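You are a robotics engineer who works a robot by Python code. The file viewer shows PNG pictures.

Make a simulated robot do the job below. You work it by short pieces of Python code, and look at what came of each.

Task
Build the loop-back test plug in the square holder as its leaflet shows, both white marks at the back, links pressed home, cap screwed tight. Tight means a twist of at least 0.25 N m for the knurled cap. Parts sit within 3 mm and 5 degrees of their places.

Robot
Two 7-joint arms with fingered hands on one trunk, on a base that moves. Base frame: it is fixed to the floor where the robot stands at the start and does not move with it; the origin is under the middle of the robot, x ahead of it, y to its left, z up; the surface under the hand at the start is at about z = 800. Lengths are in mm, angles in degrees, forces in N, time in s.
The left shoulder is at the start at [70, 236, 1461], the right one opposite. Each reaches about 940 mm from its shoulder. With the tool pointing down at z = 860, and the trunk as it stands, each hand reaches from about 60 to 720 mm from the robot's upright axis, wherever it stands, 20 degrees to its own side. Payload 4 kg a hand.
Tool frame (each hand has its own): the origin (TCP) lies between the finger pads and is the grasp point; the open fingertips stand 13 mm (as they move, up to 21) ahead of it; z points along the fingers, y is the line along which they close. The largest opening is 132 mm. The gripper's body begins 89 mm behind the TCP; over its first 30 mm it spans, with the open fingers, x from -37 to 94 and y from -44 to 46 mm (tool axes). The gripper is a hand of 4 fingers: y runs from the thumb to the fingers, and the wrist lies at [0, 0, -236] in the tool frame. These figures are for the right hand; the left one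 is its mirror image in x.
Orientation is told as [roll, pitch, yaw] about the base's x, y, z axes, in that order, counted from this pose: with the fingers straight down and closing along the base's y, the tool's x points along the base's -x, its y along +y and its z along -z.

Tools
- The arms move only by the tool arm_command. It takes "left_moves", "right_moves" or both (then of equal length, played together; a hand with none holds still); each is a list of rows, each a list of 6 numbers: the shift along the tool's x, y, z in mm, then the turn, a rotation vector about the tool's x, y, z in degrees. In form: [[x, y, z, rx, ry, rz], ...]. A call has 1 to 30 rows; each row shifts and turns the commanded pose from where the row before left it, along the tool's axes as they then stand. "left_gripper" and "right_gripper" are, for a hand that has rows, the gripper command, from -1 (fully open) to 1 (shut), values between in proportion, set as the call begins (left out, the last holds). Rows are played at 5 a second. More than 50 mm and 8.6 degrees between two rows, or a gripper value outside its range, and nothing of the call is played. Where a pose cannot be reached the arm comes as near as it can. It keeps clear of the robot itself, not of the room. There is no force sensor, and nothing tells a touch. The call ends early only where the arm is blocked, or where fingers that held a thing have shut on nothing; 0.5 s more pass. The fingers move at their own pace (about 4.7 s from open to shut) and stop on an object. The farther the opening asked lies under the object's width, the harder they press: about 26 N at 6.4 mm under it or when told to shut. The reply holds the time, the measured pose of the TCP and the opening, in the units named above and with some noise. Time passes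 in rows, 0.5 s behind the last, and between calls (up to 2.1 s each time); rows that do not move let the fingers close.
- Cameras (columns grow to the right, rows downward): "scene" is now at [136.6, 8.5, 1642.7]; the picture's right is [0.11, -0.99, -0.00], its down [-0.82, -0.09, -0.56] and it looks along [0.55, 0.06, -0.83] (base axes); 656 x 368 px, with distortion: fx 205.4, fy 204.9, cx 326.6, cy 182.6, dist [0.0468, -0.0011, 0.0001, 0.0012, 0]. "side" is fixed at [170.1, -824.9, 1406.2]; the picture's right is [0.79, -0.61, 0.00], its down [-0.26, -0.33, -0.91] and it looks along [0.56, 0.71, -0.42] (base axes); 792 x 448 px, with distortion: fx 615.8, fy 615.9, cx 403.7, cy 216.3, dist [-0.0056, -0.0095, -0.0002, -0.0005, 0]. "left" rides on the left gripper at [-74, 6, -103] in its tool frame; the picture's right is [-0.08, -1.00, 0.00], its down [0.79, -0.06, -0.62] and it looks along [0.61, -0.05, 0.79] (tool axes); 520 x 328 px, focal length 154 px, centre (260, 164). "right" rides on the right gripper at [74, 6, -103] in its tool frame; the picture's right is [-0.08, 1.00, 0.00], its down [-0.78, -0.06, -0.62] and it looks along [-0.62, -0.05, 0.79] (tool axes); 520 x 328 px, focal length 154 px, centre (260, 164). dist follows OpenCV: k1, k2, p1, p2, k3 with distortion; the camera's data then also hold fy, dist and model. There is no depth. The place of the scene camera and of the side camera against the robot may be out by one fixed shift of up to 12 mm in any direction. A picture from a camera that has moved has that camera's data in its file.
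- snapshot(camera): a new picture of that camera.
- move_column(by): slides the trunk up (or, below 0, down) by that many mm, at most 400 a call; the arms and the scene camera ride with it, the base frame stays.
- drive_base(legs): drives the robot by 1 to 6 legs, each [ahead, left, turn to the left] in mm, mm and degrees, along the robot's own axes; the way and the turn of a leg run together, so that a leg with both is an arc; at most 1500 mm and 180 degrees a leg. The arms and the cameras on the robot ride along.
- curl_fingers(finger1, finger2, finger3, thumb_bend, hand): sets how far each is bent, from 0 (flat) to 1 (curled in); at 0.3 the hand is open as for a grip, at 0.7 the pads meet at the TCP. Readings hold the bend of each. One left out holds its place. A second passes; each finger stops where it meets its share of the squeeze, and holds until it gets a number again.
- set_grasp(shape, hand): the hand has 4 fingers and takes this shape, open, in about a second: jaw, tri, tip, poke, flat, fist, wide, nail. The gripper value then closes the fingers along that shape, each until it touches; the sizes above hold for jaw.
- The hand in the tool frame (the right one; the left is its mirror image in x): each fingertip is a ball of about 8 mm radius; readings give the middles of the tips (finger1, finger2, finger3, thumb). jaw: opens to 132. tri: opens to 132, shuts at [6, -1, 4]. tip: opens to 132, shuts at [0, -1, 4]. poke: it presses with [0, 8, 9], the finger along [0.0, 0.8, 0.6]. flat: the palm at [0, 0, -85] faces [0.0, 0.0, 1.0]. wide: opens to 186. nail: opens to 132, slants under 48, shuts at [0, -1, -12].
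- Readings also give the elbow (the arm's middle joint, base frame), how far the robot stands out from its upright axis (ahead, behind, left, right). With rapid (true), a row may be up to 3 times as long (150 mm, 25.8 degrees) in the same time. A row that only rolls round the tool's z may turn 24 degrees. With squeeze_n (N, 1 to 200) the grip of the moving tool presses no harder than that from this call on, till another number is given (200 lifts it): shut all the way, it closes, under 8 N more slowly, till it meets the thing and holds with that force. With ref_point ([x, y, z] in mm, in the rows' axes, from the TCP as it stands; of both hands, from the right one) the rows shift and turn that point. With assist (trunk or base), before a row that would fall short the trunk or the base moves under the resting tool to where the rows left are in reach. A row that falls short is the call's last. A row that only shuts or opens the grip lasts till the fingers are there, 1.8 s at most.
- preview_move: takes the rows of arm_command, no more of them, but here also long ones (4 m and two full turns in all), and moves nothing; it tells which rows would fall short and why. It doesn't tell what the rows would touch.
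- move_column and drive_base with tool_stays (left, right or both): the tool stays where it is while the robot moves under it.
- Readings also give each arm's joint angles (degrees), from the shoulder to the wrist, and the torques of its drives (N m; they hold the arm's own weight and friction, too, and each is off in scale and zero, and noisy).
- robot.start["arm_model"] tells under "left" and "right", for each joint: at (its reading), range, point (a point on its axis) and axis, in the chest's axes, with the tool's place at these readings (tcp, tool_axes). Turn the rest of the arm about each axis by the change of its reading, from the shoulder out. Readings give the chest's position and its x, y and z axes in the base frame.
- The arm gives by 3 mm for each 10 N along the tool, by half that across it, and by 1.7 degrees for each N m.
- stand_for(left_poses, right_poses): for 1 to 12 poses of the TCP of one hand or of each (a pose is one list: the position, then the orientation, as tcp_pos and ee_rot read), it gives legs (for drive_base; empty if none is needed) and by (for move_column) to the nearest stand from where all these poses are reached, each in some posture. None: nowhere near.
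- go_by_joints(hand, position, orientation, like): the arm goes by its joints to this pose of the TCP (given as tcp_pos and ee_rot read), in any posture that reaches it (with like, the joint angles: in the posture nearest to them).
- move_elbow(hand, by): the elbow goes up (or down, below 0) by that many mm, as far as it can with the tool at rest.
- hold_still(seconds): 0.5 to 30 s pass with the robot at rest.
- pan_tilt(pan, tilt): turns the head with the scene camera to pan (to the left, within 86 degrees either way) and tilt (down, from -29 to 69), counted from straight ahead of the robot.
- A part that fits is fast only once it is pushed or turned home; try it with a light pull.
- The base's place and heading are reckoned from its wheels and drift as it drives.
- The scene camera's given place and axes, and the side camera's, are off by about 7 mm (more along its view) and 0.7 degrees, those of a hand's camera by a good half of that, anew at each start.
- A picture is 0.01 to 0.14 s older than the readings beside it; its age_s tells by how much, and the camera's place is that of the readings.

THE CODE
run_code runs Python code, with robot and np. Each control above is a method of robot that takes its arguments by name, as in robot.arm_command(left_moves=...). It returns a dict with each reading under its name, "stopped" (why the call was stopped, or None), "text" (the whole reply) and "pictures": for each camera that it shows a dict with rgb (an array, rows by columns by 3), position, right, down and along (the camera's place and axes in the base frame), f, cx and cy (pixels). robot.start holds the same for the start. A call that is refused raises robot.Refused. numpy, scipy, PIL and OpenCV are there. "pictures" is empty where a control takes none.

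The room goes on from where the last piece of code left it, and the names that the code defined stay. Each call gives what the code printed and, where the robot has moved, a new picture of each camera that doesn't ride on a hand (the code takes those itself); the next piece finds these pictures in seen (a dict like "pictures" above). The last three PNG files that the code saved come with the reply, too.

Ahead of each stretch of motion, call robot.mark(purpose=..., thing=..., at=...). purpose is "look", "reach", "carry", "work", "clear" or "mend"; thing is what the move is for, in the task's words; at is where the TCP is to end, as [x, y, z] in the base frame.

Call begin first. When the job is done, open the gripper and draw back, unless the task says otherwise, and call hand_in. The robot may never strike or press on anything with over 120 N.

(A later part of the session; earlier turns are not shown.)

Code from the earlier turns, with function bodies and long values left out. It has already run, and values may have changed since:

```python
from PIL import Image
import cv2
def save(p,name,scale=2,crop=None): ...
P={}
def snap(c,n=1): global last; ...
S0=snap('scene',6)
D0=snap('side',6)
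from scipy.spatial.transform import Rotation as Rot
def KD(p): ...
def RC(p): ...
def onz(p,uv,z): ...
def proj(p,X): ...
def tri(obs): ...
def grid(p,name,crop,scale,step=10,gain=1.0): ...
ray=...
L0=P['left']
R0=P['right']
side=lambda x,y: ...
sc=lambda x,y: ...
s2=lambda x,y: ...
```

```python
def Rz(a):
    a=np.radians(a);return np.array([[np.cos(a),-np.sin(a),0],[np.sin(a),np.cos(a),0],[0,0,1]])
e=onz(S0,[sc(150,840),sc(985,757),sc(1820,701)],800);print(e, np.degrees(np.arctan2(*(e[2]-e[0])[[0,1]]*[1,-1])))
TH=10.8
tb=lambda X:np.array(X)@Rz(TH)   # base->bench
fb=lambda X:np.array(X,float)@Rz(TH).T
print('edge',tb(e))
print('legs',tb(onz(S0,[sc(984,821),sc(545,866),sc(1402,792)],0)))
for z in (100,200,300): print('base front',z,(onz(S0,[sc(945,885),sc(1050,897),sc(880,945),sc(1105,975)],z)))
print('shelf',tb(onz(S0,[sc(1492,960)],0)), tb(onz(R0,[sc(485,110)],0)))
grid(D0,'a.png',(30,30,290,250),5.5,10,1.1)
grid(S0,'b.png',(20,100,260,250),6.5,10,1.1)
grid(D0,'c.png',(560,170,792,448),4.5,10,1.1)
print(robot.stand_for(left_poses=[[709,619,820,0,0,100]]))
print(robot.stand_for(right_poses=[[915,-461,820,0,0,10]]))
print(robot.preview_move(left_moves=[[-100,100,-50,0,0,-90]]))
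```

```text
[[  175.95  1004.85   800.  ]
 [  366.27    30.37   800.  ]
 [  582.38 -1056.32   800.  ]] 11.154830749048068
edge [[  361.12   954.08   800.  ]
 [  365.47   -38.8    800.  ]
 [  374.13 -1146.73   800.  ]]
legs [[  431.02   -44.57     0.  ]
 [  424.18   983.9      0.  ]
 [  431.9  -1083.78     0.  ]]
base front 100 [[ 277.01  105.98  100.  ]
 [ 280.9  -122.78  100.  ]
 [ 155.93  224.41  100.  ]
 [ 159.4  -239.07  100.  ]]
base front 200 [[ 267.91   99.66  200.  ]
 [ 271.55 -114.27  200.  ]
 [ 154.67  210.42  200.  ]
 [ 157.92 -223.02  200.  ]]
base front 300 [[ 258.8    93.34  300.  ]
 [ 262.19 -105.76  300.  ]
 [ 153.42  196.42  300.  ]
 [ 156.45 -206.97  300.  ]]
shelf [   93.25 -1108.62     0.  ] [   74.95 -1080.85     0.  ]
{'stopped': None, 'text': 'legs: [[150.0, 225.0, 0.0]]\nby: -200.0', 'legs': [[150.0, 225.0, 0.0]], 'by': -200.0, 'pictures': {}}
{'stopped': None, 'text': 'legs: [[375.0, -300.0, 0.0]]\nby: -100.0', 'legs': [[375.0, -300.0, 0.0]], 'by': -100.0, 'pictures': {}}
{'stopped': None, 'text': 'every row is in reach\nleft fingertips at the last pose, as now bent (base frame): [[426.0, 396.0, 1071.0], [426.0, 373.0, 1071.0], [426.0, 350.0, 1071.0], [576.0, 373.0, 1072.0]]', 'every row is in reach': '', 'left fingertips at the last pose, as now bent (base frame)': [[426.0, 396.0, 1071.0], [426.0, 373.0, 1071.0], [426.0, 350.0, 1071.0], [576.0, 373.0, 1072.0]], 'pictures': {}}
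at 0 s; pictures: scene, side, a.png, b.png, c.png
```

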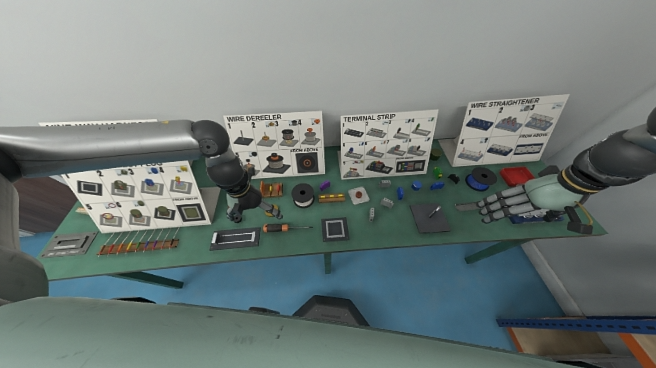

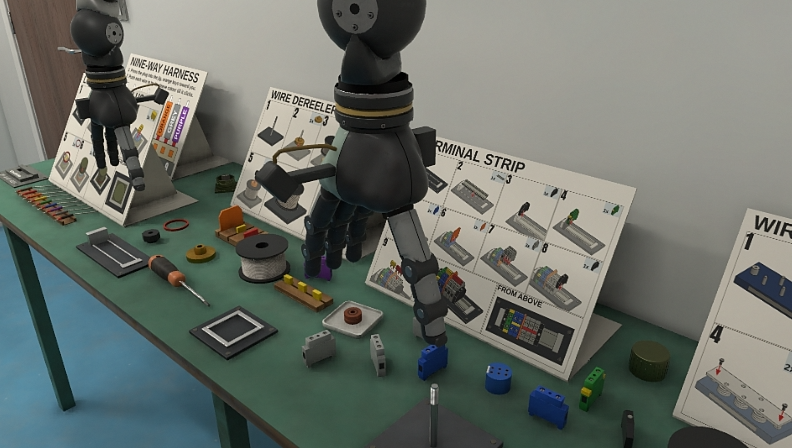

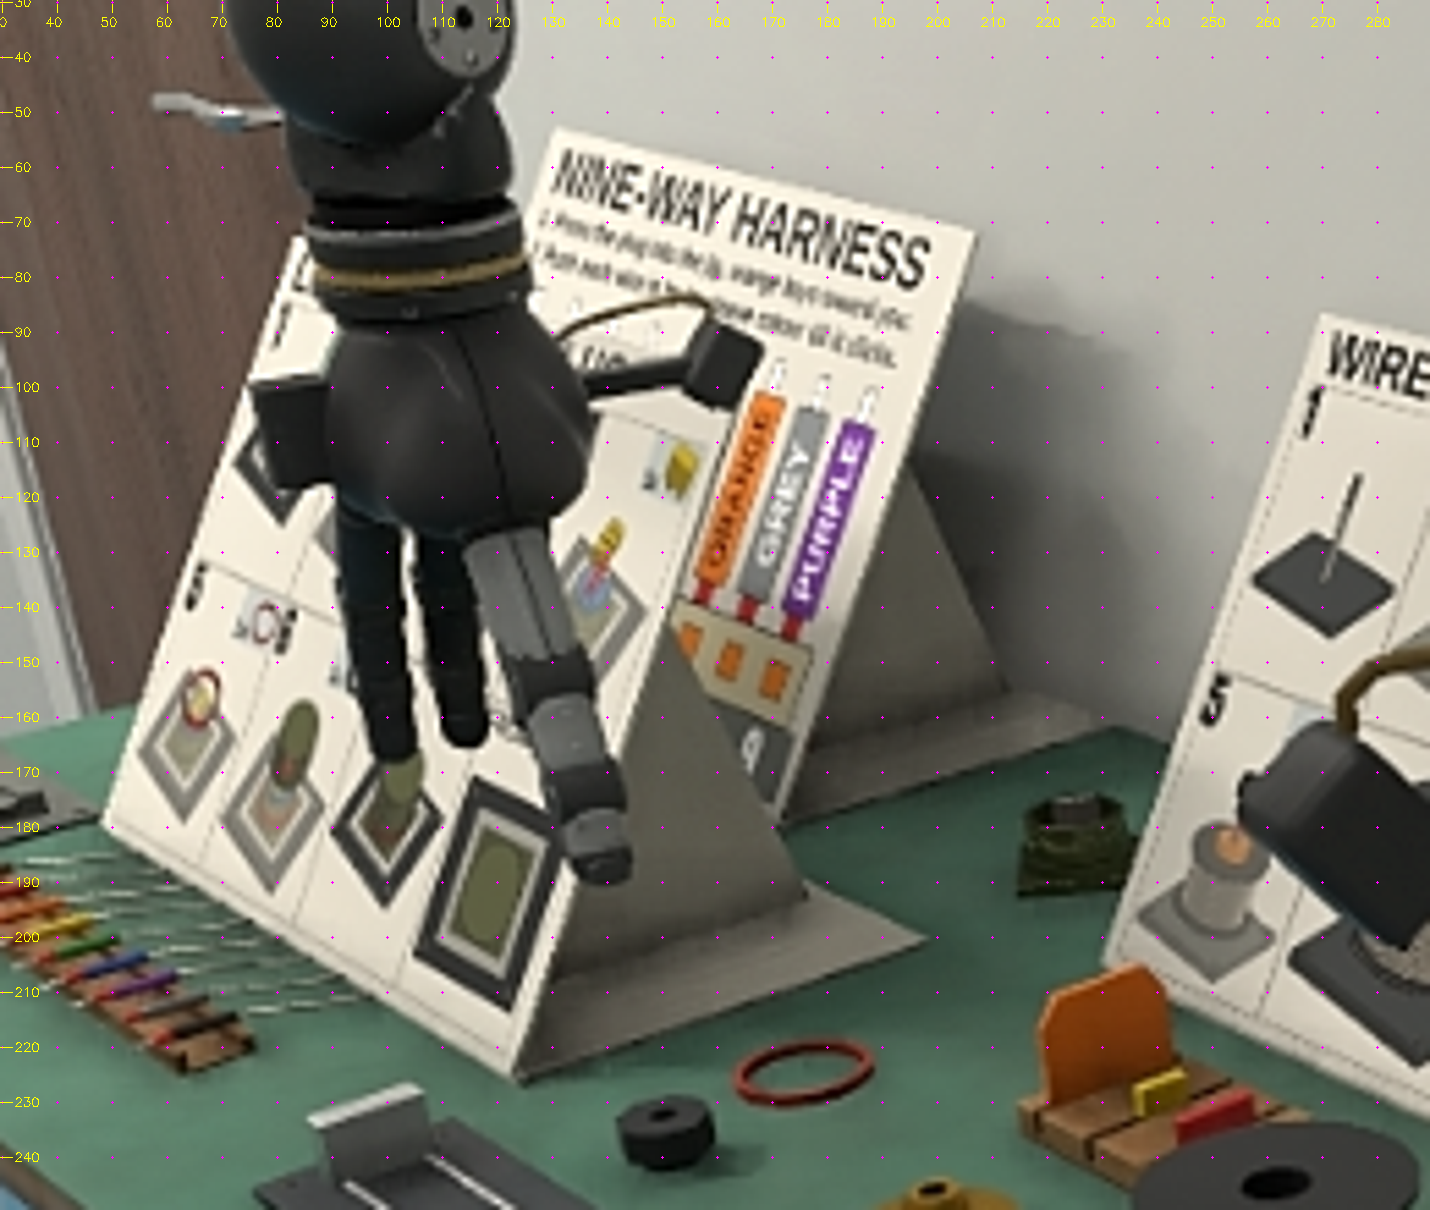

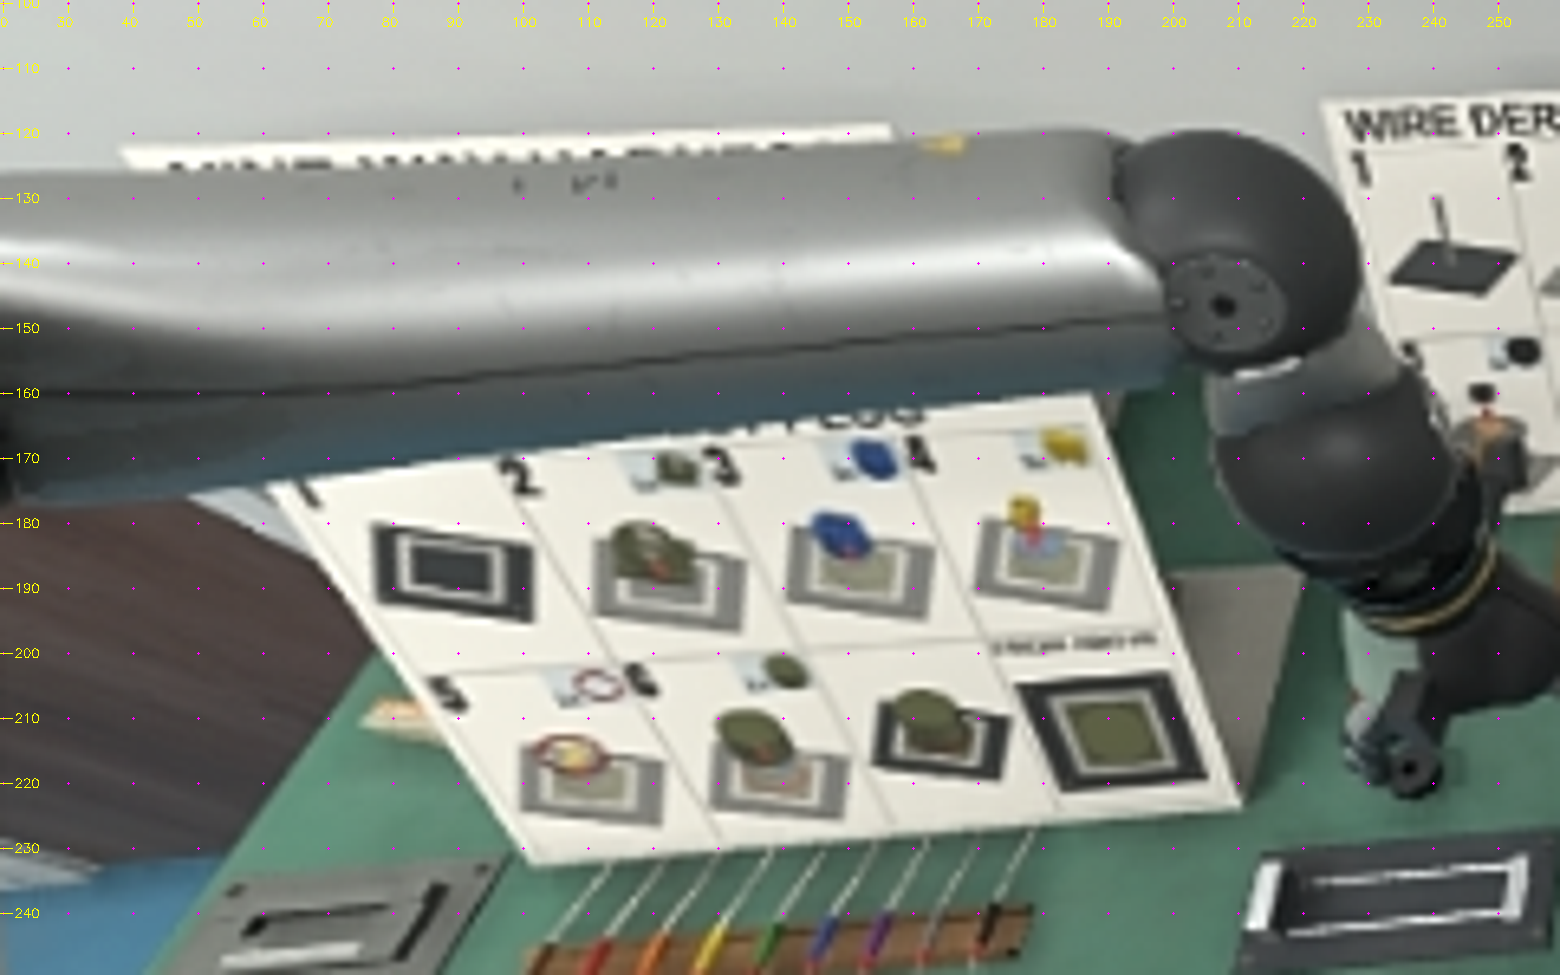

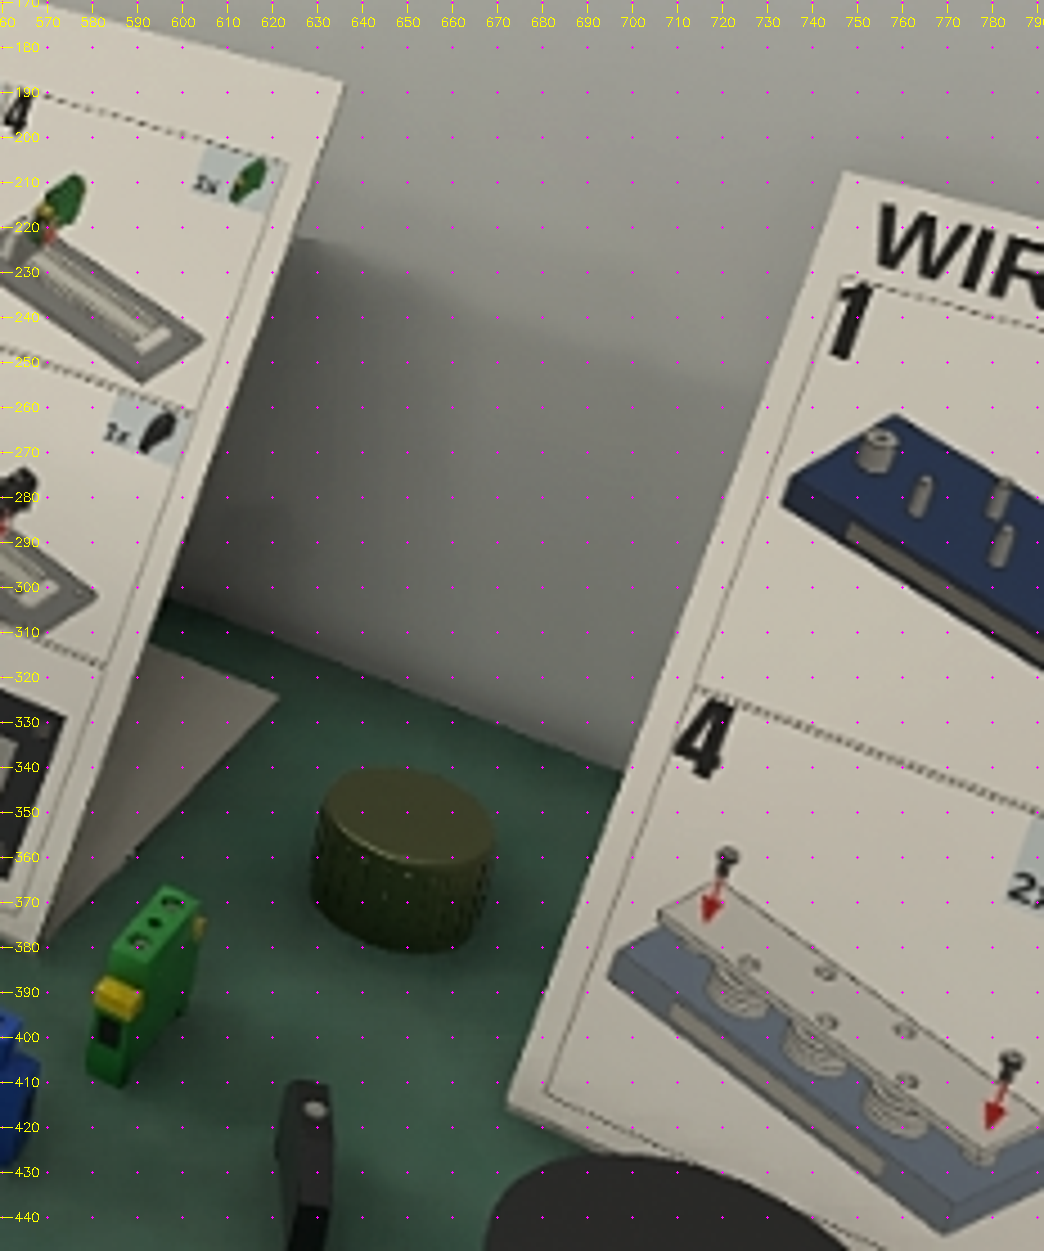

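```python
from scipy.optimize import least_squares
TH=11.0
obs0={
'hNL':dict(S=sc(968,725),D=side(757,1003),L=sc(1090,300),R=sc(1480,135)),
'hFL':dict(S=sc(964,657),D=side(955,903),L=sc(1141,118),R=sc(1408,277)),
'hFR':dict(S=sc(1039,652),D=side(1112,998),L=sc(1353,92),R=sc(1264,307)),
'hNR':dict(S=sc(1048,719),D=side(910,1108),L=sc(1257,283),R=sc(1305,181)),
'plugBR':dict(S=(210.3,223.3),D=(124,226),L=sc(335,189)),
'plugBL':dict(S=(101.5,232.6),D=(48,179.3)),
'plugTR':dict(S=(187.5,160),D=(166.5,98)),
'nineTL':dict(S=(38,122.3),D=(130.5,53)),
'nineTR':dict(S=(156.2,118.5),D=(207,72)),
'derTL':dict(S=(222.7,115.2),D=(269.7,86.7)),
'derBR':dict(S=sc(975,522),D=side(1372,712)),
'terBL':dict(S=sc(1024,538),D=side(1461,813),R=sc(1260,494)),
'terBR':dict(S=sc(1281,521),D=s2(750,601),R=sc(838,550)),
'terTR':dict(S=sc(1316,328),D=(635.8,187.7)),
'terTL':dict(S=sc(1022,347),R=sc(1354,785)),
'strTL':dict(S=sc(1405,307),D=(747,207.5)),
'strBL':dict(S=sc(1360,498),D=(672.3,415),R=sc(746,588)),
'tip':dict(S=sc(939,682),D=side(838,902),L=sc(1055,202),R=sc(1492,214)),
'spool':dict(S=sc(907,577),D=side(1048,660),R=sc(1503,393)),
'insert':dict(D=s2(477,563),S=sc(1251,553),R=sc(893,508)),
'cap':dict(D=s2(1082,485),S=sc(1309,459),R=sc(803,622)),
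'spindle':dict(D=s2(219,624),S=sc(1318,622),R=sc(880,430)),
'nut':dict(D=side(602,609),L=sc(487,146)),
'cone':dict(D=side(798,663),L=sc(736,23)),
'l1':dict(D=(287.7,276.2),S=sc(968,590),R=sc(1357,394)),
'l2':dict(D=(301.7,283.5),S=sc(995,588),R=sc(1310,404)),
'l3':dict(D=(316.5,291.3),S=sc(1022,586),R=sc(1262,413)),
}
def adj(p,d):
    q=dict(p);M=RC(p); q['position']=np.array(p['position'])+d[:3]@M
    M2=Rot.from_rotvec(np.radians(d[3:6])).as_matrix().T@M
    q['right'],q['down'],q['along']=M2; return q
cams0=dict(S=S0,D=D0,L=L0,R=R0);ck='SDLR'
names=list(obs0)
X0=np.array([tri([(cams0[c],uv) for c,uv in obs0[n].items()])[0] for n in names])
sig=np.array([[8,8,8,.5,.5,.5]]*2+[[2.5,2.5,2.5,.3,.3,.3]]*2)
def res(x):
    d=x[:24].reshape(4,6);X=x[24:].reshape(-1,3);cs={c:adj(cams0[c],d[i]) for i,c in enumerate(ck)}
    r=[(d/sig).ravel()]
    for i,n in enumerate(names):
        for c,uv in obs0[n].items(): r.append((proj(cs[c],X[i])-uv)/.5)
        if n[-2]=='B': r.append([(X[i,2]-801)/2])
    return np.concatenate(r)
so=least_squares(res,np.r_[np.zeros(24),X0.ravel()],loss='soft_l1')
d0=so.x[:24].reshape(4,6);print(d0,so.cost)
XX=dict(zip(names,so.x[24:].reshape(-1,3)))
C0={c:adj(cams0[c],d0[i]) for i,c in enumerate(ck)}
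for n in names: print(n,XX[n],tb(XX[n]),[np.round(np.linalg.norm(proj(C0[c],XX[n])-uv),1) for c,uv in obs0[n].items()])
Dc=C0['D']
for n,uv,z in [('shellTop',(225,177.3),828),('shellcorner',(214.3,192.7),800),('shellc2',(233,191.3),800),('shellc3',(236.5,181.5),804),('ring',(175.8,224.7),802),('derBL',(230,205),800),('nineBR',(171,180.5),800),('nineBack',(232.5,161.8),800),('plugBack',(198,200.3),800),('wall',(698,341),800),('terBack',(621.7,324.4),800)]:
    print(n,tb(onz(Dc,uv,z)))
print(tb(onz(Dc,[(492,367.3),(499.3,368.6),(506.6,370),(490.9,371.7),(498.2,372.9),(505.5,374.2),(487.8,368.8)],XX['insert'][2])))
```

```text
[[ 1.5   0.57  9.63 -0.62 -0.2   0.25]
 [-0.87  9.76 -2.79  0.1  -0.27 -0.03]
 [-0.68  0.68 -0.75  0.01  0.1   0.03]
 [-0.19 -0.1   0.46  0.02 -0.56 -0.12]] 81.1230399827841
hNL [399.84  58.74 797.91] [403.7  -18.63 797.91] [np.float64(0.3), np.float64(0.4), np.float64(0.4), np.float64(0.2)]
hFL [496.3   77.87 798.18] [502.04 -18.26 798.18] [np.float64(0.1), np.float64(0.6), np.float64(0.0), np.float64(0.8)]
hFR [515.78 -29.91 799.16] [ 500.59 -127.77  799.16] [np.float64(0.1), np.float64(0.5), np.float64(0.1), np.float64(0.5)]
hNR [420.2  -48.32 797.95] [ 403.26 -127.61  797.95] [np.float64(0.2), np.float64(0.9), np.float64(0.2), np.float64(0.7)]
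plugBR [426.62 541.58 798.14] [522.13 450.23 798.14] [np.float64(0.6), np.float64(0.7), np.float64(0.1)]
plugBL [346.09 950.69 801.77] [521.13 867.19 801.77] [np.float64(0.1), np.float64(0.2)]
plugTR [ 571.47  559.77 1062.  ] [ 667.78  440.44 1062.  ] [np.float64(3.3), np.float64(0.3)]
nineTL [ 668.08 1174.61 1064.6 ] [ 879.93 1025.56 1064.6 ] [np.float64(0.0), np.float64(0.0)]
nineTR [ 750.21  776.28 1061.7 ] [ 884.54  618.87 1061.7 ] [np.float64(0.1), np.float64(0.1)]
derTL [ 805.55  524.55 1060.62] [ 890.84  361.2  1060.62] [np.float64(0.0), np.float64(0.0)]
derBR [728.77 101.5  805.44] [734.75 -39.42 805.44] [np.float64(2.7), np.float64(0.3)]
terBL [716.08   6.1  800.03] [ 704.09 -130.65  800.03] [np.float64(0.3), np.float64(1.3), np.float64(20.3)]
terBR [ 790.88 -408.71  801.97] [ 698.37 -552.11  801.97] [np.float64(0.1), np.float64(0.2), np.float64(0.5)]
terTR [ 942.02 -377.34 1057.52] [ 852.71 -550.15 1057.52] [np.float64(0.1), np.float64(0.1)]
terTL [ 864.89   33.84 1057.99] [ 855.46 -131.81 1057.99] [np.float64(0.1), np.float64(0.0)]
strTL [1003.02 -510.03 1055.84] [ 887.28 -692.05 1055.84] [np.float64(0.1), np.float64(0.0)]
strBL [ 848.85 -542.03  800.31] [ 729.83 -694.04  800.31] [np.float64(0.9), np.float64(0.4), np.float64(1.5)]
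tip [454.07 108.59 799.58] [466.45  19.96 799.58] [np.float64(0.2), np.float64(0.0), np.float64(0.1), np.float64(0.1)]
spool [591.45 173.19 848.73] [613.63  57.15 848.73] [np.float64(0.2), np.float64(0.3), np.float64(0.7)]
insert [ 710.75 -346.85  819.56] [ 631.51 -476.09  819.56] [np.float64(0.2), np.float64(0.2), np.float64(0.7)]
cap [ 911.97 -462.    829.24] [ 807.06 -627.53  829.24] [np.float64(0.4), np.float64(0.6), np.float64(1.6)]
spindle [ 555.81 -383.23  896.95] [ 472.48 -482.24  896.95] [np.float64(0.1), np.float64(0.1), np.float64(0.3)]
nut [455.71 435.88 815.22] [530.51 340.92 815.22] [np.float64(0.1), np.float64(0.0)]
cone [512.99 301.64 819.94] [561.12 198.21 819.94] [np.float64(0.2), np.float64(0.1)]
l1 [597.9   83.86 818.08] [602.91 -31.77 818.08] [np.float64(0.1), np.float64(0.1), np.float64(0.2)]
l2 [604.69  43.66 819.41] [601.91 -72.52 819.41] [np.float64(0.2), np.float64(0.1), np.float64(0.3)]
l3 [611.75   3.13 819.92] [ 601.11 -113.66  819.92] [np.float64(0.1), np.float64(0.1), np.float64(0.2)]
shellTop [803.02 465.74 828.  ]
shellcorner [762.9  458.83 800.  ]
shellc2 [799.32 431.08 800.  ]
shellc3 [839.01 472.3  804.  ]
ring [598.46 358.07 802.  ]
derBL [744.39 363.62 800.  ]
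nineBR [734.72 617.96 800.  ]
nineBack [926.58 618.49 800.  ]
plugBack [709.29 447.01 800.  ]
wall [ 925.16 -664.67  800.  ]
terBack [ 888.68 -552.65  800.  ]
[[ 631.12 -464.72  819.56]
 [ 635.66 -474.39  819.56]
 [ 639.98 -484.12  819.56]
 [ 621.8  -469.1   819.56]
 [ 626.51 -478.54  819.56]
 [ 631.   -488.04  819.56]
 [ 624.26 -462.03  819.56]]
at 0 s; pictures: none, as the robot has not moved
```

```python
AM=robot.start['arm_model']
RD=np.diag([-1.,1,-1])
def Rrpy(rpy): return Rot.from_euler('xyz',rpy,degrees=True).as_matrix()@RD
def rpyR(R): return Rot.from_matrix(R@RD).as_euler('xyz',degrees=True)
def fk(h,q):
    m=AM[h];R=np.eye(3);t=np.zeros(3);pts=[]
    for i in range(7):
        p=np.array(m['point'][i]);a=np.array(m['axis'][i]);a=a/np.linalg.norm(a)
        pts.append(R@p+t)
        Ri=Rot.from_rotvec(a*np.radians(q[i]-m['at'][i])).as_matrix()
        t=t+R@(p-Ri@p);R=R@Ri
    return R@np.array(m['tcp'])+t,R@np.array(m['tool_axes']).T,np.array(pts)
def ik(h,p,R,q0,w=.02):
    rg=np.array(AM[h]['range'])
    def f(q):
        a,b,_=fk(h,q);return np.r_[a-p,np.degrees(Rot.from_matrix(b@R.T).as_rotvec())*4,(q-q0)*w*np.r_[np.ones(6),.05]]
    s=least_squares(f,np.clip(q0,rg[:,0]+3,rg[:,1]-3),bounds=(rg[:,0]+2,rg[:,1]-2))
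    return s.x,np.linalg.norm(s.fun[:6])
def test(h,stand,by,pb,yawb,q0):
    c=np.array([stand[0],stand[1],1460+by]);Rh=Rz(stand[2])
    q,e=ik(h,Rh.T@(np.array(pb)-c)-[4.5,0,0],Rh.T@Rrpy([0,0,yawb]),np.array(q0,float))
    pts=fk(h,q)[2]@Rh.T+c
    print(h,stand,by,pb,yawb,'q',q.round(0),'err %.1f'%e,'elbow',pts[3].round(0),'j5',pts[4].round(0));return q
qL=np.array(AM['left']['at']);qR=np.array(AM['right']['at'])
for st,by in [((130,150,-11),-200),((130,150,-11),-150),((170,200,-20),-150),((160,200,-20),-100)]:
    q=test('left',st,by,(700,450,1090),200,np.r_[qL[:6],40]);q=test('left',st,by,(805,470,818),233,q)
for st,by in [((115,-190,0),-150),((165,-240,0),-150),((110,-220,10),-150)]:
    for pb,y in [((452,-73,820),180),((602,-72,820),180),((602,365,805),180)]: test('left',st,by,pb,y,np.r_[qL[:6],40])
    for pb,y in [((631,-476,820),114),((452,-73,830),0),((807,-627,820),0)]: test('right',st,by,pb,y,qR)
print(onz(L0,[sc(835,450),sc(935,450)],250),onz(L0,[sc(770,388),sc(1012,365)],200))
for i in range(4):
    p=robot.snapshot(camera='left')['pictures']['left'];print(p['position'],p['along']*100,p['rgb'][100,100])
```

```text
left (130, 150, -11) -200 (700, 450, 1090) 200 q [ 140.   53. -137.  100.  -82.   26.   67.] err 0.0 elbow [ 448.  600. 1418.] j5 [ 670.  427. 1397.]
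left (130, 150, -11) -200 (805, 470, 818) 233 q [  98.   40. -138.   65.  -52.   22.   94.] err 0.0 elbow [ 553.  522. 1275.] j5 [ 781.  448. 1127.]
left (130, 150, -11) -150 (700, 450, 1090) 200 q [ 130.   58. -130.  101.  -82.   19.   68.] err 0.0 elbow [ 460.  613. 1427.] j5 [ 677.  434. 1401.]
left (130, 150, -11) -150 (805, 470, 818) 233 q [  88.   39. -132.   58.  -51.   20.   90.] err 0.0 elbow [ 556.  512. 1282.] j5 [ 784.  450. 1128.]
left (170, 200, -20) -150 (700, 450, 1090) 200 q [ 149.   67. -145.  119.  -82.   18.   83.] err 8.9 elbow [ 514.  660. 1426.] j5 [ 679.  433. 1398.]
left (170, 200, -20) -150 (805, 470, 818) 233 q [ 100.   53. -144.   83.  -44.   11.  105.] err 0.0 elbow [ 615.  573. 1323.] j5 [ 789.  462. 1132.]
left (160, 200, -20) -100 (700, 450, 1090) 200 q [ 135.   72. -136.  117.  -82.   10.   80.] err 0.0 elbow [ 513.  667. 1436.] j5 [ 683.  444. 1404.]
left (160, 200, -20) -100 (805, 470, 818) 233 q [  87.   51. -136.   73.  -43.   11.  101.] err 0.0 elbow [ 611.  558. 1327.] j5 [ 790.  462. 1132.]
left (115, -190, 0) -150 (452, -73, 820) 180 q [  70.   31. -104.  120.  -77.  -27.   88.] err 0.0 elbow [ 473.  201. 1198.] j5 [ 483.  -72. 1126.]
left (115, -190, 0) -150 (602, -72, 820) 180 q [  74.   27. -100.   92.  -73.  -15.   65.] err 0.0 elbow [ 491.  175. 1218.] j5 [ 615.  -64. 1132.]
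left (115, -190, 0) -150 (602, 365, 805) 180 q [ 71.  65. -99.  68. -62.   2.   5.] err 0.0 elbow [ 347.  347. 1248.] j5 [ 597.  362. 1120.]
right (115, -190, 0) -150 (631, -476, 820) 114 q [-64. 145.  17. 107. -24.   4. -52.] err 58.7 elbow [ 454. -617. 1412.] j5 [ 573. -519. 1175.]
right (115, -190, 0) -150 (452, -73, 830) 0 q [-64. 145.  40. 138. -22.  -7.  86.] err 242.6 elbow [ 457. -608. 1420.] j5 [ 461. -390. 1241.]
right (115, -190, 0) -150 (807, -627, 820) 0 q [-64. 145.   9.  84. -15.  17.  53.] err 120.7 elbow [ 452. -620. 1410.] j5 [ 640. -622. 1199.]
left (165, -240, 0) -150 (452, -73, 820) 180 q [  68.   41. -107.  130.  -76.  -33.   88.] err 0.0 elbow [ 489.  201. 1196.] j5 [ 490.  -71. 1122.]
left (165, -240, 0) -150 (602, -72, 820) 180 q [  73.   37. -101.  106.  -73.  -19.   67.] err 0.0 elbow [ 511.  182. 1219.] j5 [ 620.  -62. 1131.]
left (165, -240, 0) -150 (602, 365, 805) 180 q [  70.   72. -101.   70.  -60.    4.   -0.] err 0.0 elbow [ 356.  318. 1258.] j5 [ 597.  360. 1120.]
right (165, -240, 0) -150 (631, -476, 820) 114 q [-64. 145.  20. 116. -25.  -1. -47.] err 61.4 elbow [ 505. -665. 1412.] j5 [ 592. -538. 1177.]
right (165, -240, 0) -150 (452, -73, 830) 0 q [-64. 145.  42. 142. -21.  -8.  89.] err 279.6 elbow [ 507. -657. 1420.] j5 [ 492. -434. 1248.]
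right (165, -240, 0) -150 (807, -627, 820) 0 q [-64. 145.  12.  90. -18.  15.  55.] err 95.3 elbow [ 503. -669. 1410.] j5 [ 677. -642. 1190.]
left (110, -220, 10) -150 (452, -73, 820) 180 q [  71.   26. -103.  114.  -77.  -24.   77.] err 0.0 elbow [ 415.  198. 1199.] j5 [ 478.  -67. 1128.]
left (110, -220, 10) -150 (602, -72, 820) 180 q [  75.   17. -100.   82.  -74.  -12.   55.] err 0.0 elbow [ 445.  149. 1216.] j5 [ 611.  -63. 1133.]
left (110, -220, 10) -150 (602, 365, 805) 180 q [  74.   45. -102.   47.  -65.    7.   -5.] err 0.0 elbow [ 348.  287. 1231.] j5 [ 598.  355. 1119.]
right (110, -220, 10) -150 (631, -476, 820) 114 q [-64. 145.  10. 108. -21.   4. -44.] err 27.8 elbow [ 517. -585. 1410.] j5 [ 604. -496. 1157.]
right (110, -220, 10) -150 (452, -73, 830) 0 q [-64. 145.  39. 136. -23.  -7.  94.] err 221.3 elbow [ 520. -572. 1419.] j5 [ 497. -359. 1236.]
right (110, -220, 10) -150 (807, -627, 820) 0 q [-64. 144.  -1.  83. -10.  20.  61.] err 84.4 elbow [ 512. -597. 1406.] j5 [ 684. -612. 1183.]
[[ -77.99  112.56  250.  ]
 [ -60.33 -111.96  250.  ]] [[  37.13  267.48  200.  ]
 [ 128.83 -235.45  200.  ]]
[ 474.3  276.7 1127.9] [-61.49  -4.82 -78.71] [ 92 126 105]
[ 474.3  276.7 1127.9] [-61.49  -4.82 -78.71] [ 94 127 107]
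[ 474.3  276.7 1127.9] [-61.49  -4.82 -78.71] [ 88 120 101]
[ 474.3  276.7 1127.9] [-61.49  -4.82 -78.71] [ 92 125 106]
at 0 s; pictures: none, as the robot has not moved
```

```python
from scipy.interpolate import PchipInterpolator
cmd={};LOG=[];st=robot.start
def show(r,hs=('left','right')):
    print('t',r.get('time'),'stopped:',r['stopped'],'base',r.get('robot x, y, heading'),'chest',r.get('chest position'))
    for h in hs:
        e=np.array(r[h+'_ee_rot'],float);e[2]-=TH
        print(h,'tcp(bench)',tb(r[h+'_tcp_pos']),e,'cmd',cmd.get(h),'gap',r[h+'_finger_gap'],'\n   q',r[h+'_joint angles'],'tau',r[h+'_joint torques'],'elbow',tb(r[h+'_elbow']).round(),'\n   tips',r[h+'_fingertips'],r[h+'_bend'])
def sync(r,hs=('left','right')):
    for h in hs:
        e=np.array(r[h+'_ee_rot'],float);e[2]-=TH
        if h in cmd: e[2]+=360*np.round((cmd[h][5]-e[2])/360)
        cmd[h]=np.r_[tb(r[h+'_tcp_pos']),e]
def mark(purpose,thing,at): robot.mark(purpose=purpose,thing=thing,at=[round(float(v),1) for v in fb(at[:3])])
def path(p0,wps,v=45,w=8.3,ease=2,n=None):
    W=np.array([p0]+[np.r_[q[:3],0,0,q[3]] if len(q)==4 else q for q in wps],float)
    cost=lambda D:np.maximum(np.linalg.norm(D[:,:3],axis=1)/v,np.linalg.norm(D[:,3:],axis=1)/w)+1e-9
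    s=np.r_[0,np.cumsum(cost(np.diff(W,axis=0)))]
    F=PchipInterpolator(s,W)(np.linspace(0,s[-1],2000));s=np.r_[0,np.cumsum(cost(np.diff(F,axis=0)))]
    N=n or 1
    while True:
        k=np.arange(N);sp=np.minimum(1,np.minimum(k+1,N-k)/(ease+1))
        if sp.sum()>=s[-1]: break
        N+=1
    u=np.cumsum(sp)/sp.sum()*s[-1]
    return np.array([np.interp(u,s,F[:,j]) for j in range(6)]).T
def rows(p0,Q):
    out=[];a=p0
    for b in Q:
        Ra=Rrpy(a[3:]);out.append([float(x) for x in np.r_[Ra.T@(b[:3]-a[:3]),np.degrees(Rot.from_matrix(Ra.T@Rrpy(b[3:])).as_rotvec())]]);a=b
    return out
def play(Qs,grip={},quiet=False,**kw):
    global st
    N=max(len(Q) for Q in Qs.values())
    Qs={h:np.r_[Q,np.repeat(Q[-1:],N-len(Q),0)] for h,Q in Qs.items()}
    for i in range(0,N,30):
        a=dict(kw)
        for h,Q in Qs.items():
            a[h+'_moves']=rows(cmd[h],Q[i:i+30])
            if h in grip and i==0: a[h+'_gripper']=float(grip[h])
        r=robot.arm_command(**a);st=r
        for h,Q in Qs.items(): cmd[h]=Q[i:i+30][-1].copy()
        LOG.append(({h:c.copy() for h,c in cmd.items()},r))
        if r['stopped']:
            print('STOPPED',r['text']);sync(r,list(Qs));break
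    if not quiet: show(r,list(Qs))
    return r
def go(h,wps,g=None,v=45,w=8.3,ease=2,n=None,**kw):
    return play({h:path(cmd[h],wps,v,w,ease,n)},{} if g is None else {h:g},**kw)
def prev(h,wps):
    Q=path(cmd[h],wps,90,25,0);print(len(path(cmd[h],wps)),robot.preview_move(**{h+'_moves':rows(cmd[h],Q)})['text'])
gv=lambda mm:1-2*mm/132
sync(robot.start)
mark('reach','shell of the plug',cmd['left'][:3]+[135,160,0])
leg=fb([135,160,0])
st=robot.drive_base(legs=[[float(leg[0]),float(leg[1]),0]]);sync(st);show(st);print(st['stands out'])
L1=snap('left',4);R1=snap('right',4);S1=snap('scene',4);D1=snap('side',4)
save(L1,'l.png',3);save(S1,'s.png',3)
```

```text
t 2.2 stopped: None base [99.9, 179.7, 0.1] chest [105.0, 180.4, 1460.5]
left tcp(bench) [ 579.16  348.6  1023.4 ] [  0.    0.1 -10.9] cmd [ 579.16  348.6  1023.4     0.      0.1   -10.9 ] gap 131.5 
   q [77.8, 58.2, -99.4, 120.5, -76.0, -15.5, -119.0] tau [12.96, 4.35, 5.42, 1.73, -0.05, -0.19, 0.04] elbow [ 502.  608. 1412.] 
   tips [[-24.2, 73.8, 5.3], [-0.2, 74.2, 5.2], [22.9, 73.7, 5.5], [-0.6, -75.8, 4.6]] [0.3, 0.3, 0.3, 0.3]
right tcp(bench) [ 472.46 -366.99 1126.9 ] [ -0.1   0.2 -10.9] cmd [ 472.46 -366.99 1126.9    -0.1     0.2   -10.9 ] gap 131.8 
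   q [-39.2, 113.8, 20.4, 112.2, -63.6, 9.1, 36.5] tau [16.07, 8.25, 8.61, -1.17, -0.19, -0.02, 0.05] elbow [ 213. -419. 1560.] 
   tips [[22.8, 74.7, 4.7], [-1.2, 74.2, 4.5], [-22.7, 73.5, 4.3], [0.8, -74.7, 4.1]] [0.3, 0.3, 0.3, 0.3]
[503.0, 288.0, 587.0, 630.0]
at 2 s; pictures: scene, side, l.png, s.png
```

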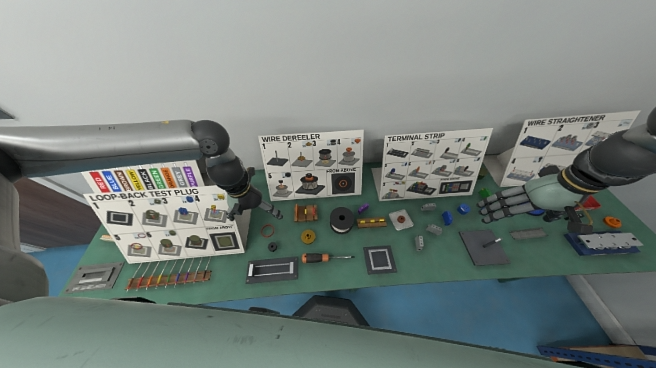

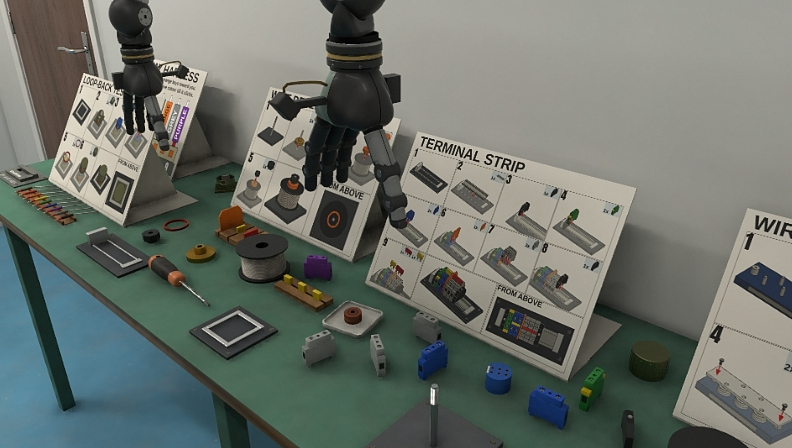

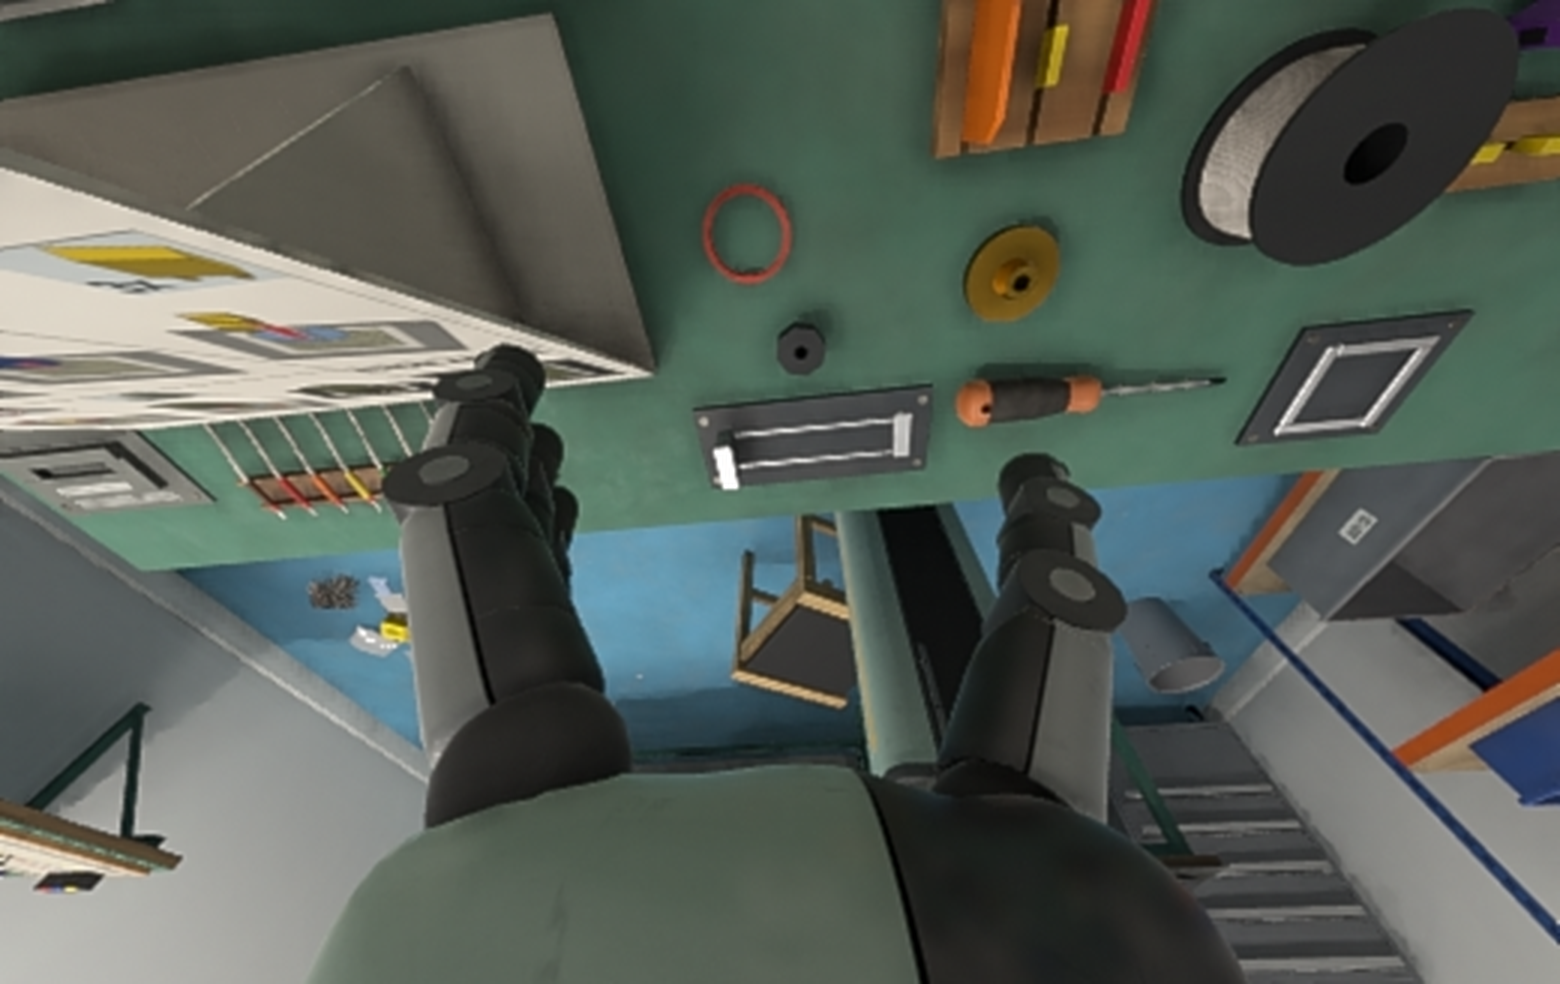

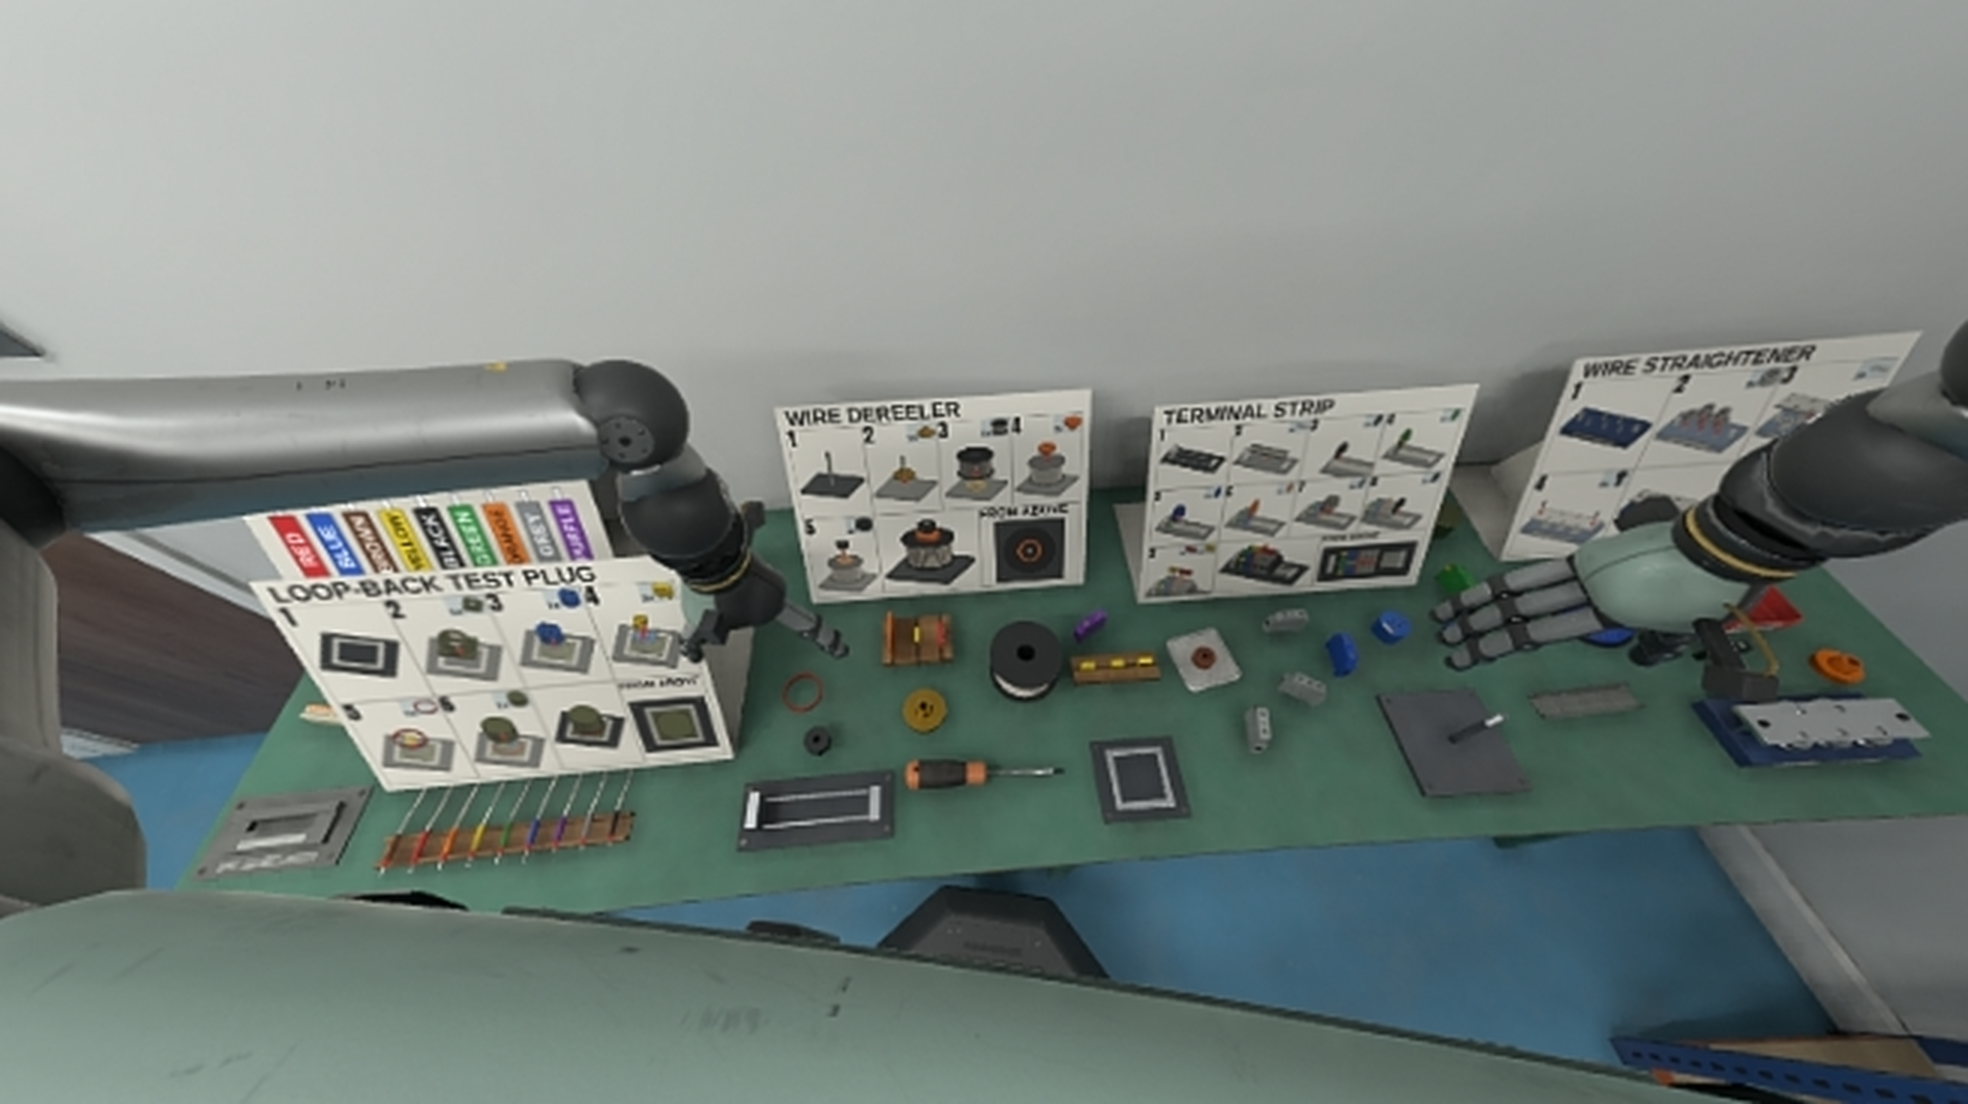

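```python
wp=[(584,378,1072,85),(605,450,1090,218)]
prev('left',wp+[(805,470,1090,233)])
mark('reach','shell of the plug',wp[-1])
go('left',wp,g=gv(90),w=8.5,ease=1)
L2=snap('left',6);L2['cmd']=cmd['left'].copy();print(tb(L2['position']))
save(np.ascontiguousarray(L2['rgb'][::-1,::-1]),'l.png',3)
def rect(p,o,u,v,W,H,s):
    a,b=np.meshgrid(np.arange(int(W*s))/s,np.arange(int(H*s))/s)
    X=fb(np.array(o)+a[...,None]*np.array(u)+b[...,None]*np.array(v))
    uv=proj(p,X.reshape(-1,3)).reshape(a.shape+(2,)).astype(np.float32)
    return cv2.remap(p['rgb'],uv[...,0],uv[...,1],cv2.INTER_CUBIC)
Image.fromarray(rect(L2,(677,880,1068),(0,-1,0),(-.5,0,-.866),445,320,3.5)).save('a.png')
```

```text
35 every row is in reach
left fingertips at the last pose, as now bent (base frame): [[756.0, 562.0, 1087.0], [766.0, 582.0, 1087.0], [776.0, 603.0, 1087.0], [631.0, 648.0, 1088.0]]
t 8.8 stopped: None base [99.8, 179.6, -0.0] chest [104.7, 179.5, 1460.2]
left tcp(bench) [ 604.36  449.95 1092.2 ] [  -0.2    0.  -142.2] cmd [ 605.  450. 1090.    0.    0.  218.] gap 88.9 
   q [95.3, 73.5, -107.1, 120.0, -79.0, -4.7, 94.5] tau [11.55, -0.45, 5.99, 0.43, -0.03, -0.11, -0.06] elbow [ 433.  668. 1465.] 
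   tips [[-23.3, 53.4, 6.2], [-0.9, 53.5, 5.5], [23.2, 53.2, 5.3], [-0.1, -53.8, 4.3]] [0.43, 0.43, 0.43, 0.44]
[ 546.78  399.   1194.1 ]
at 9 s; pictures: scene, side, l.png, a.png
```

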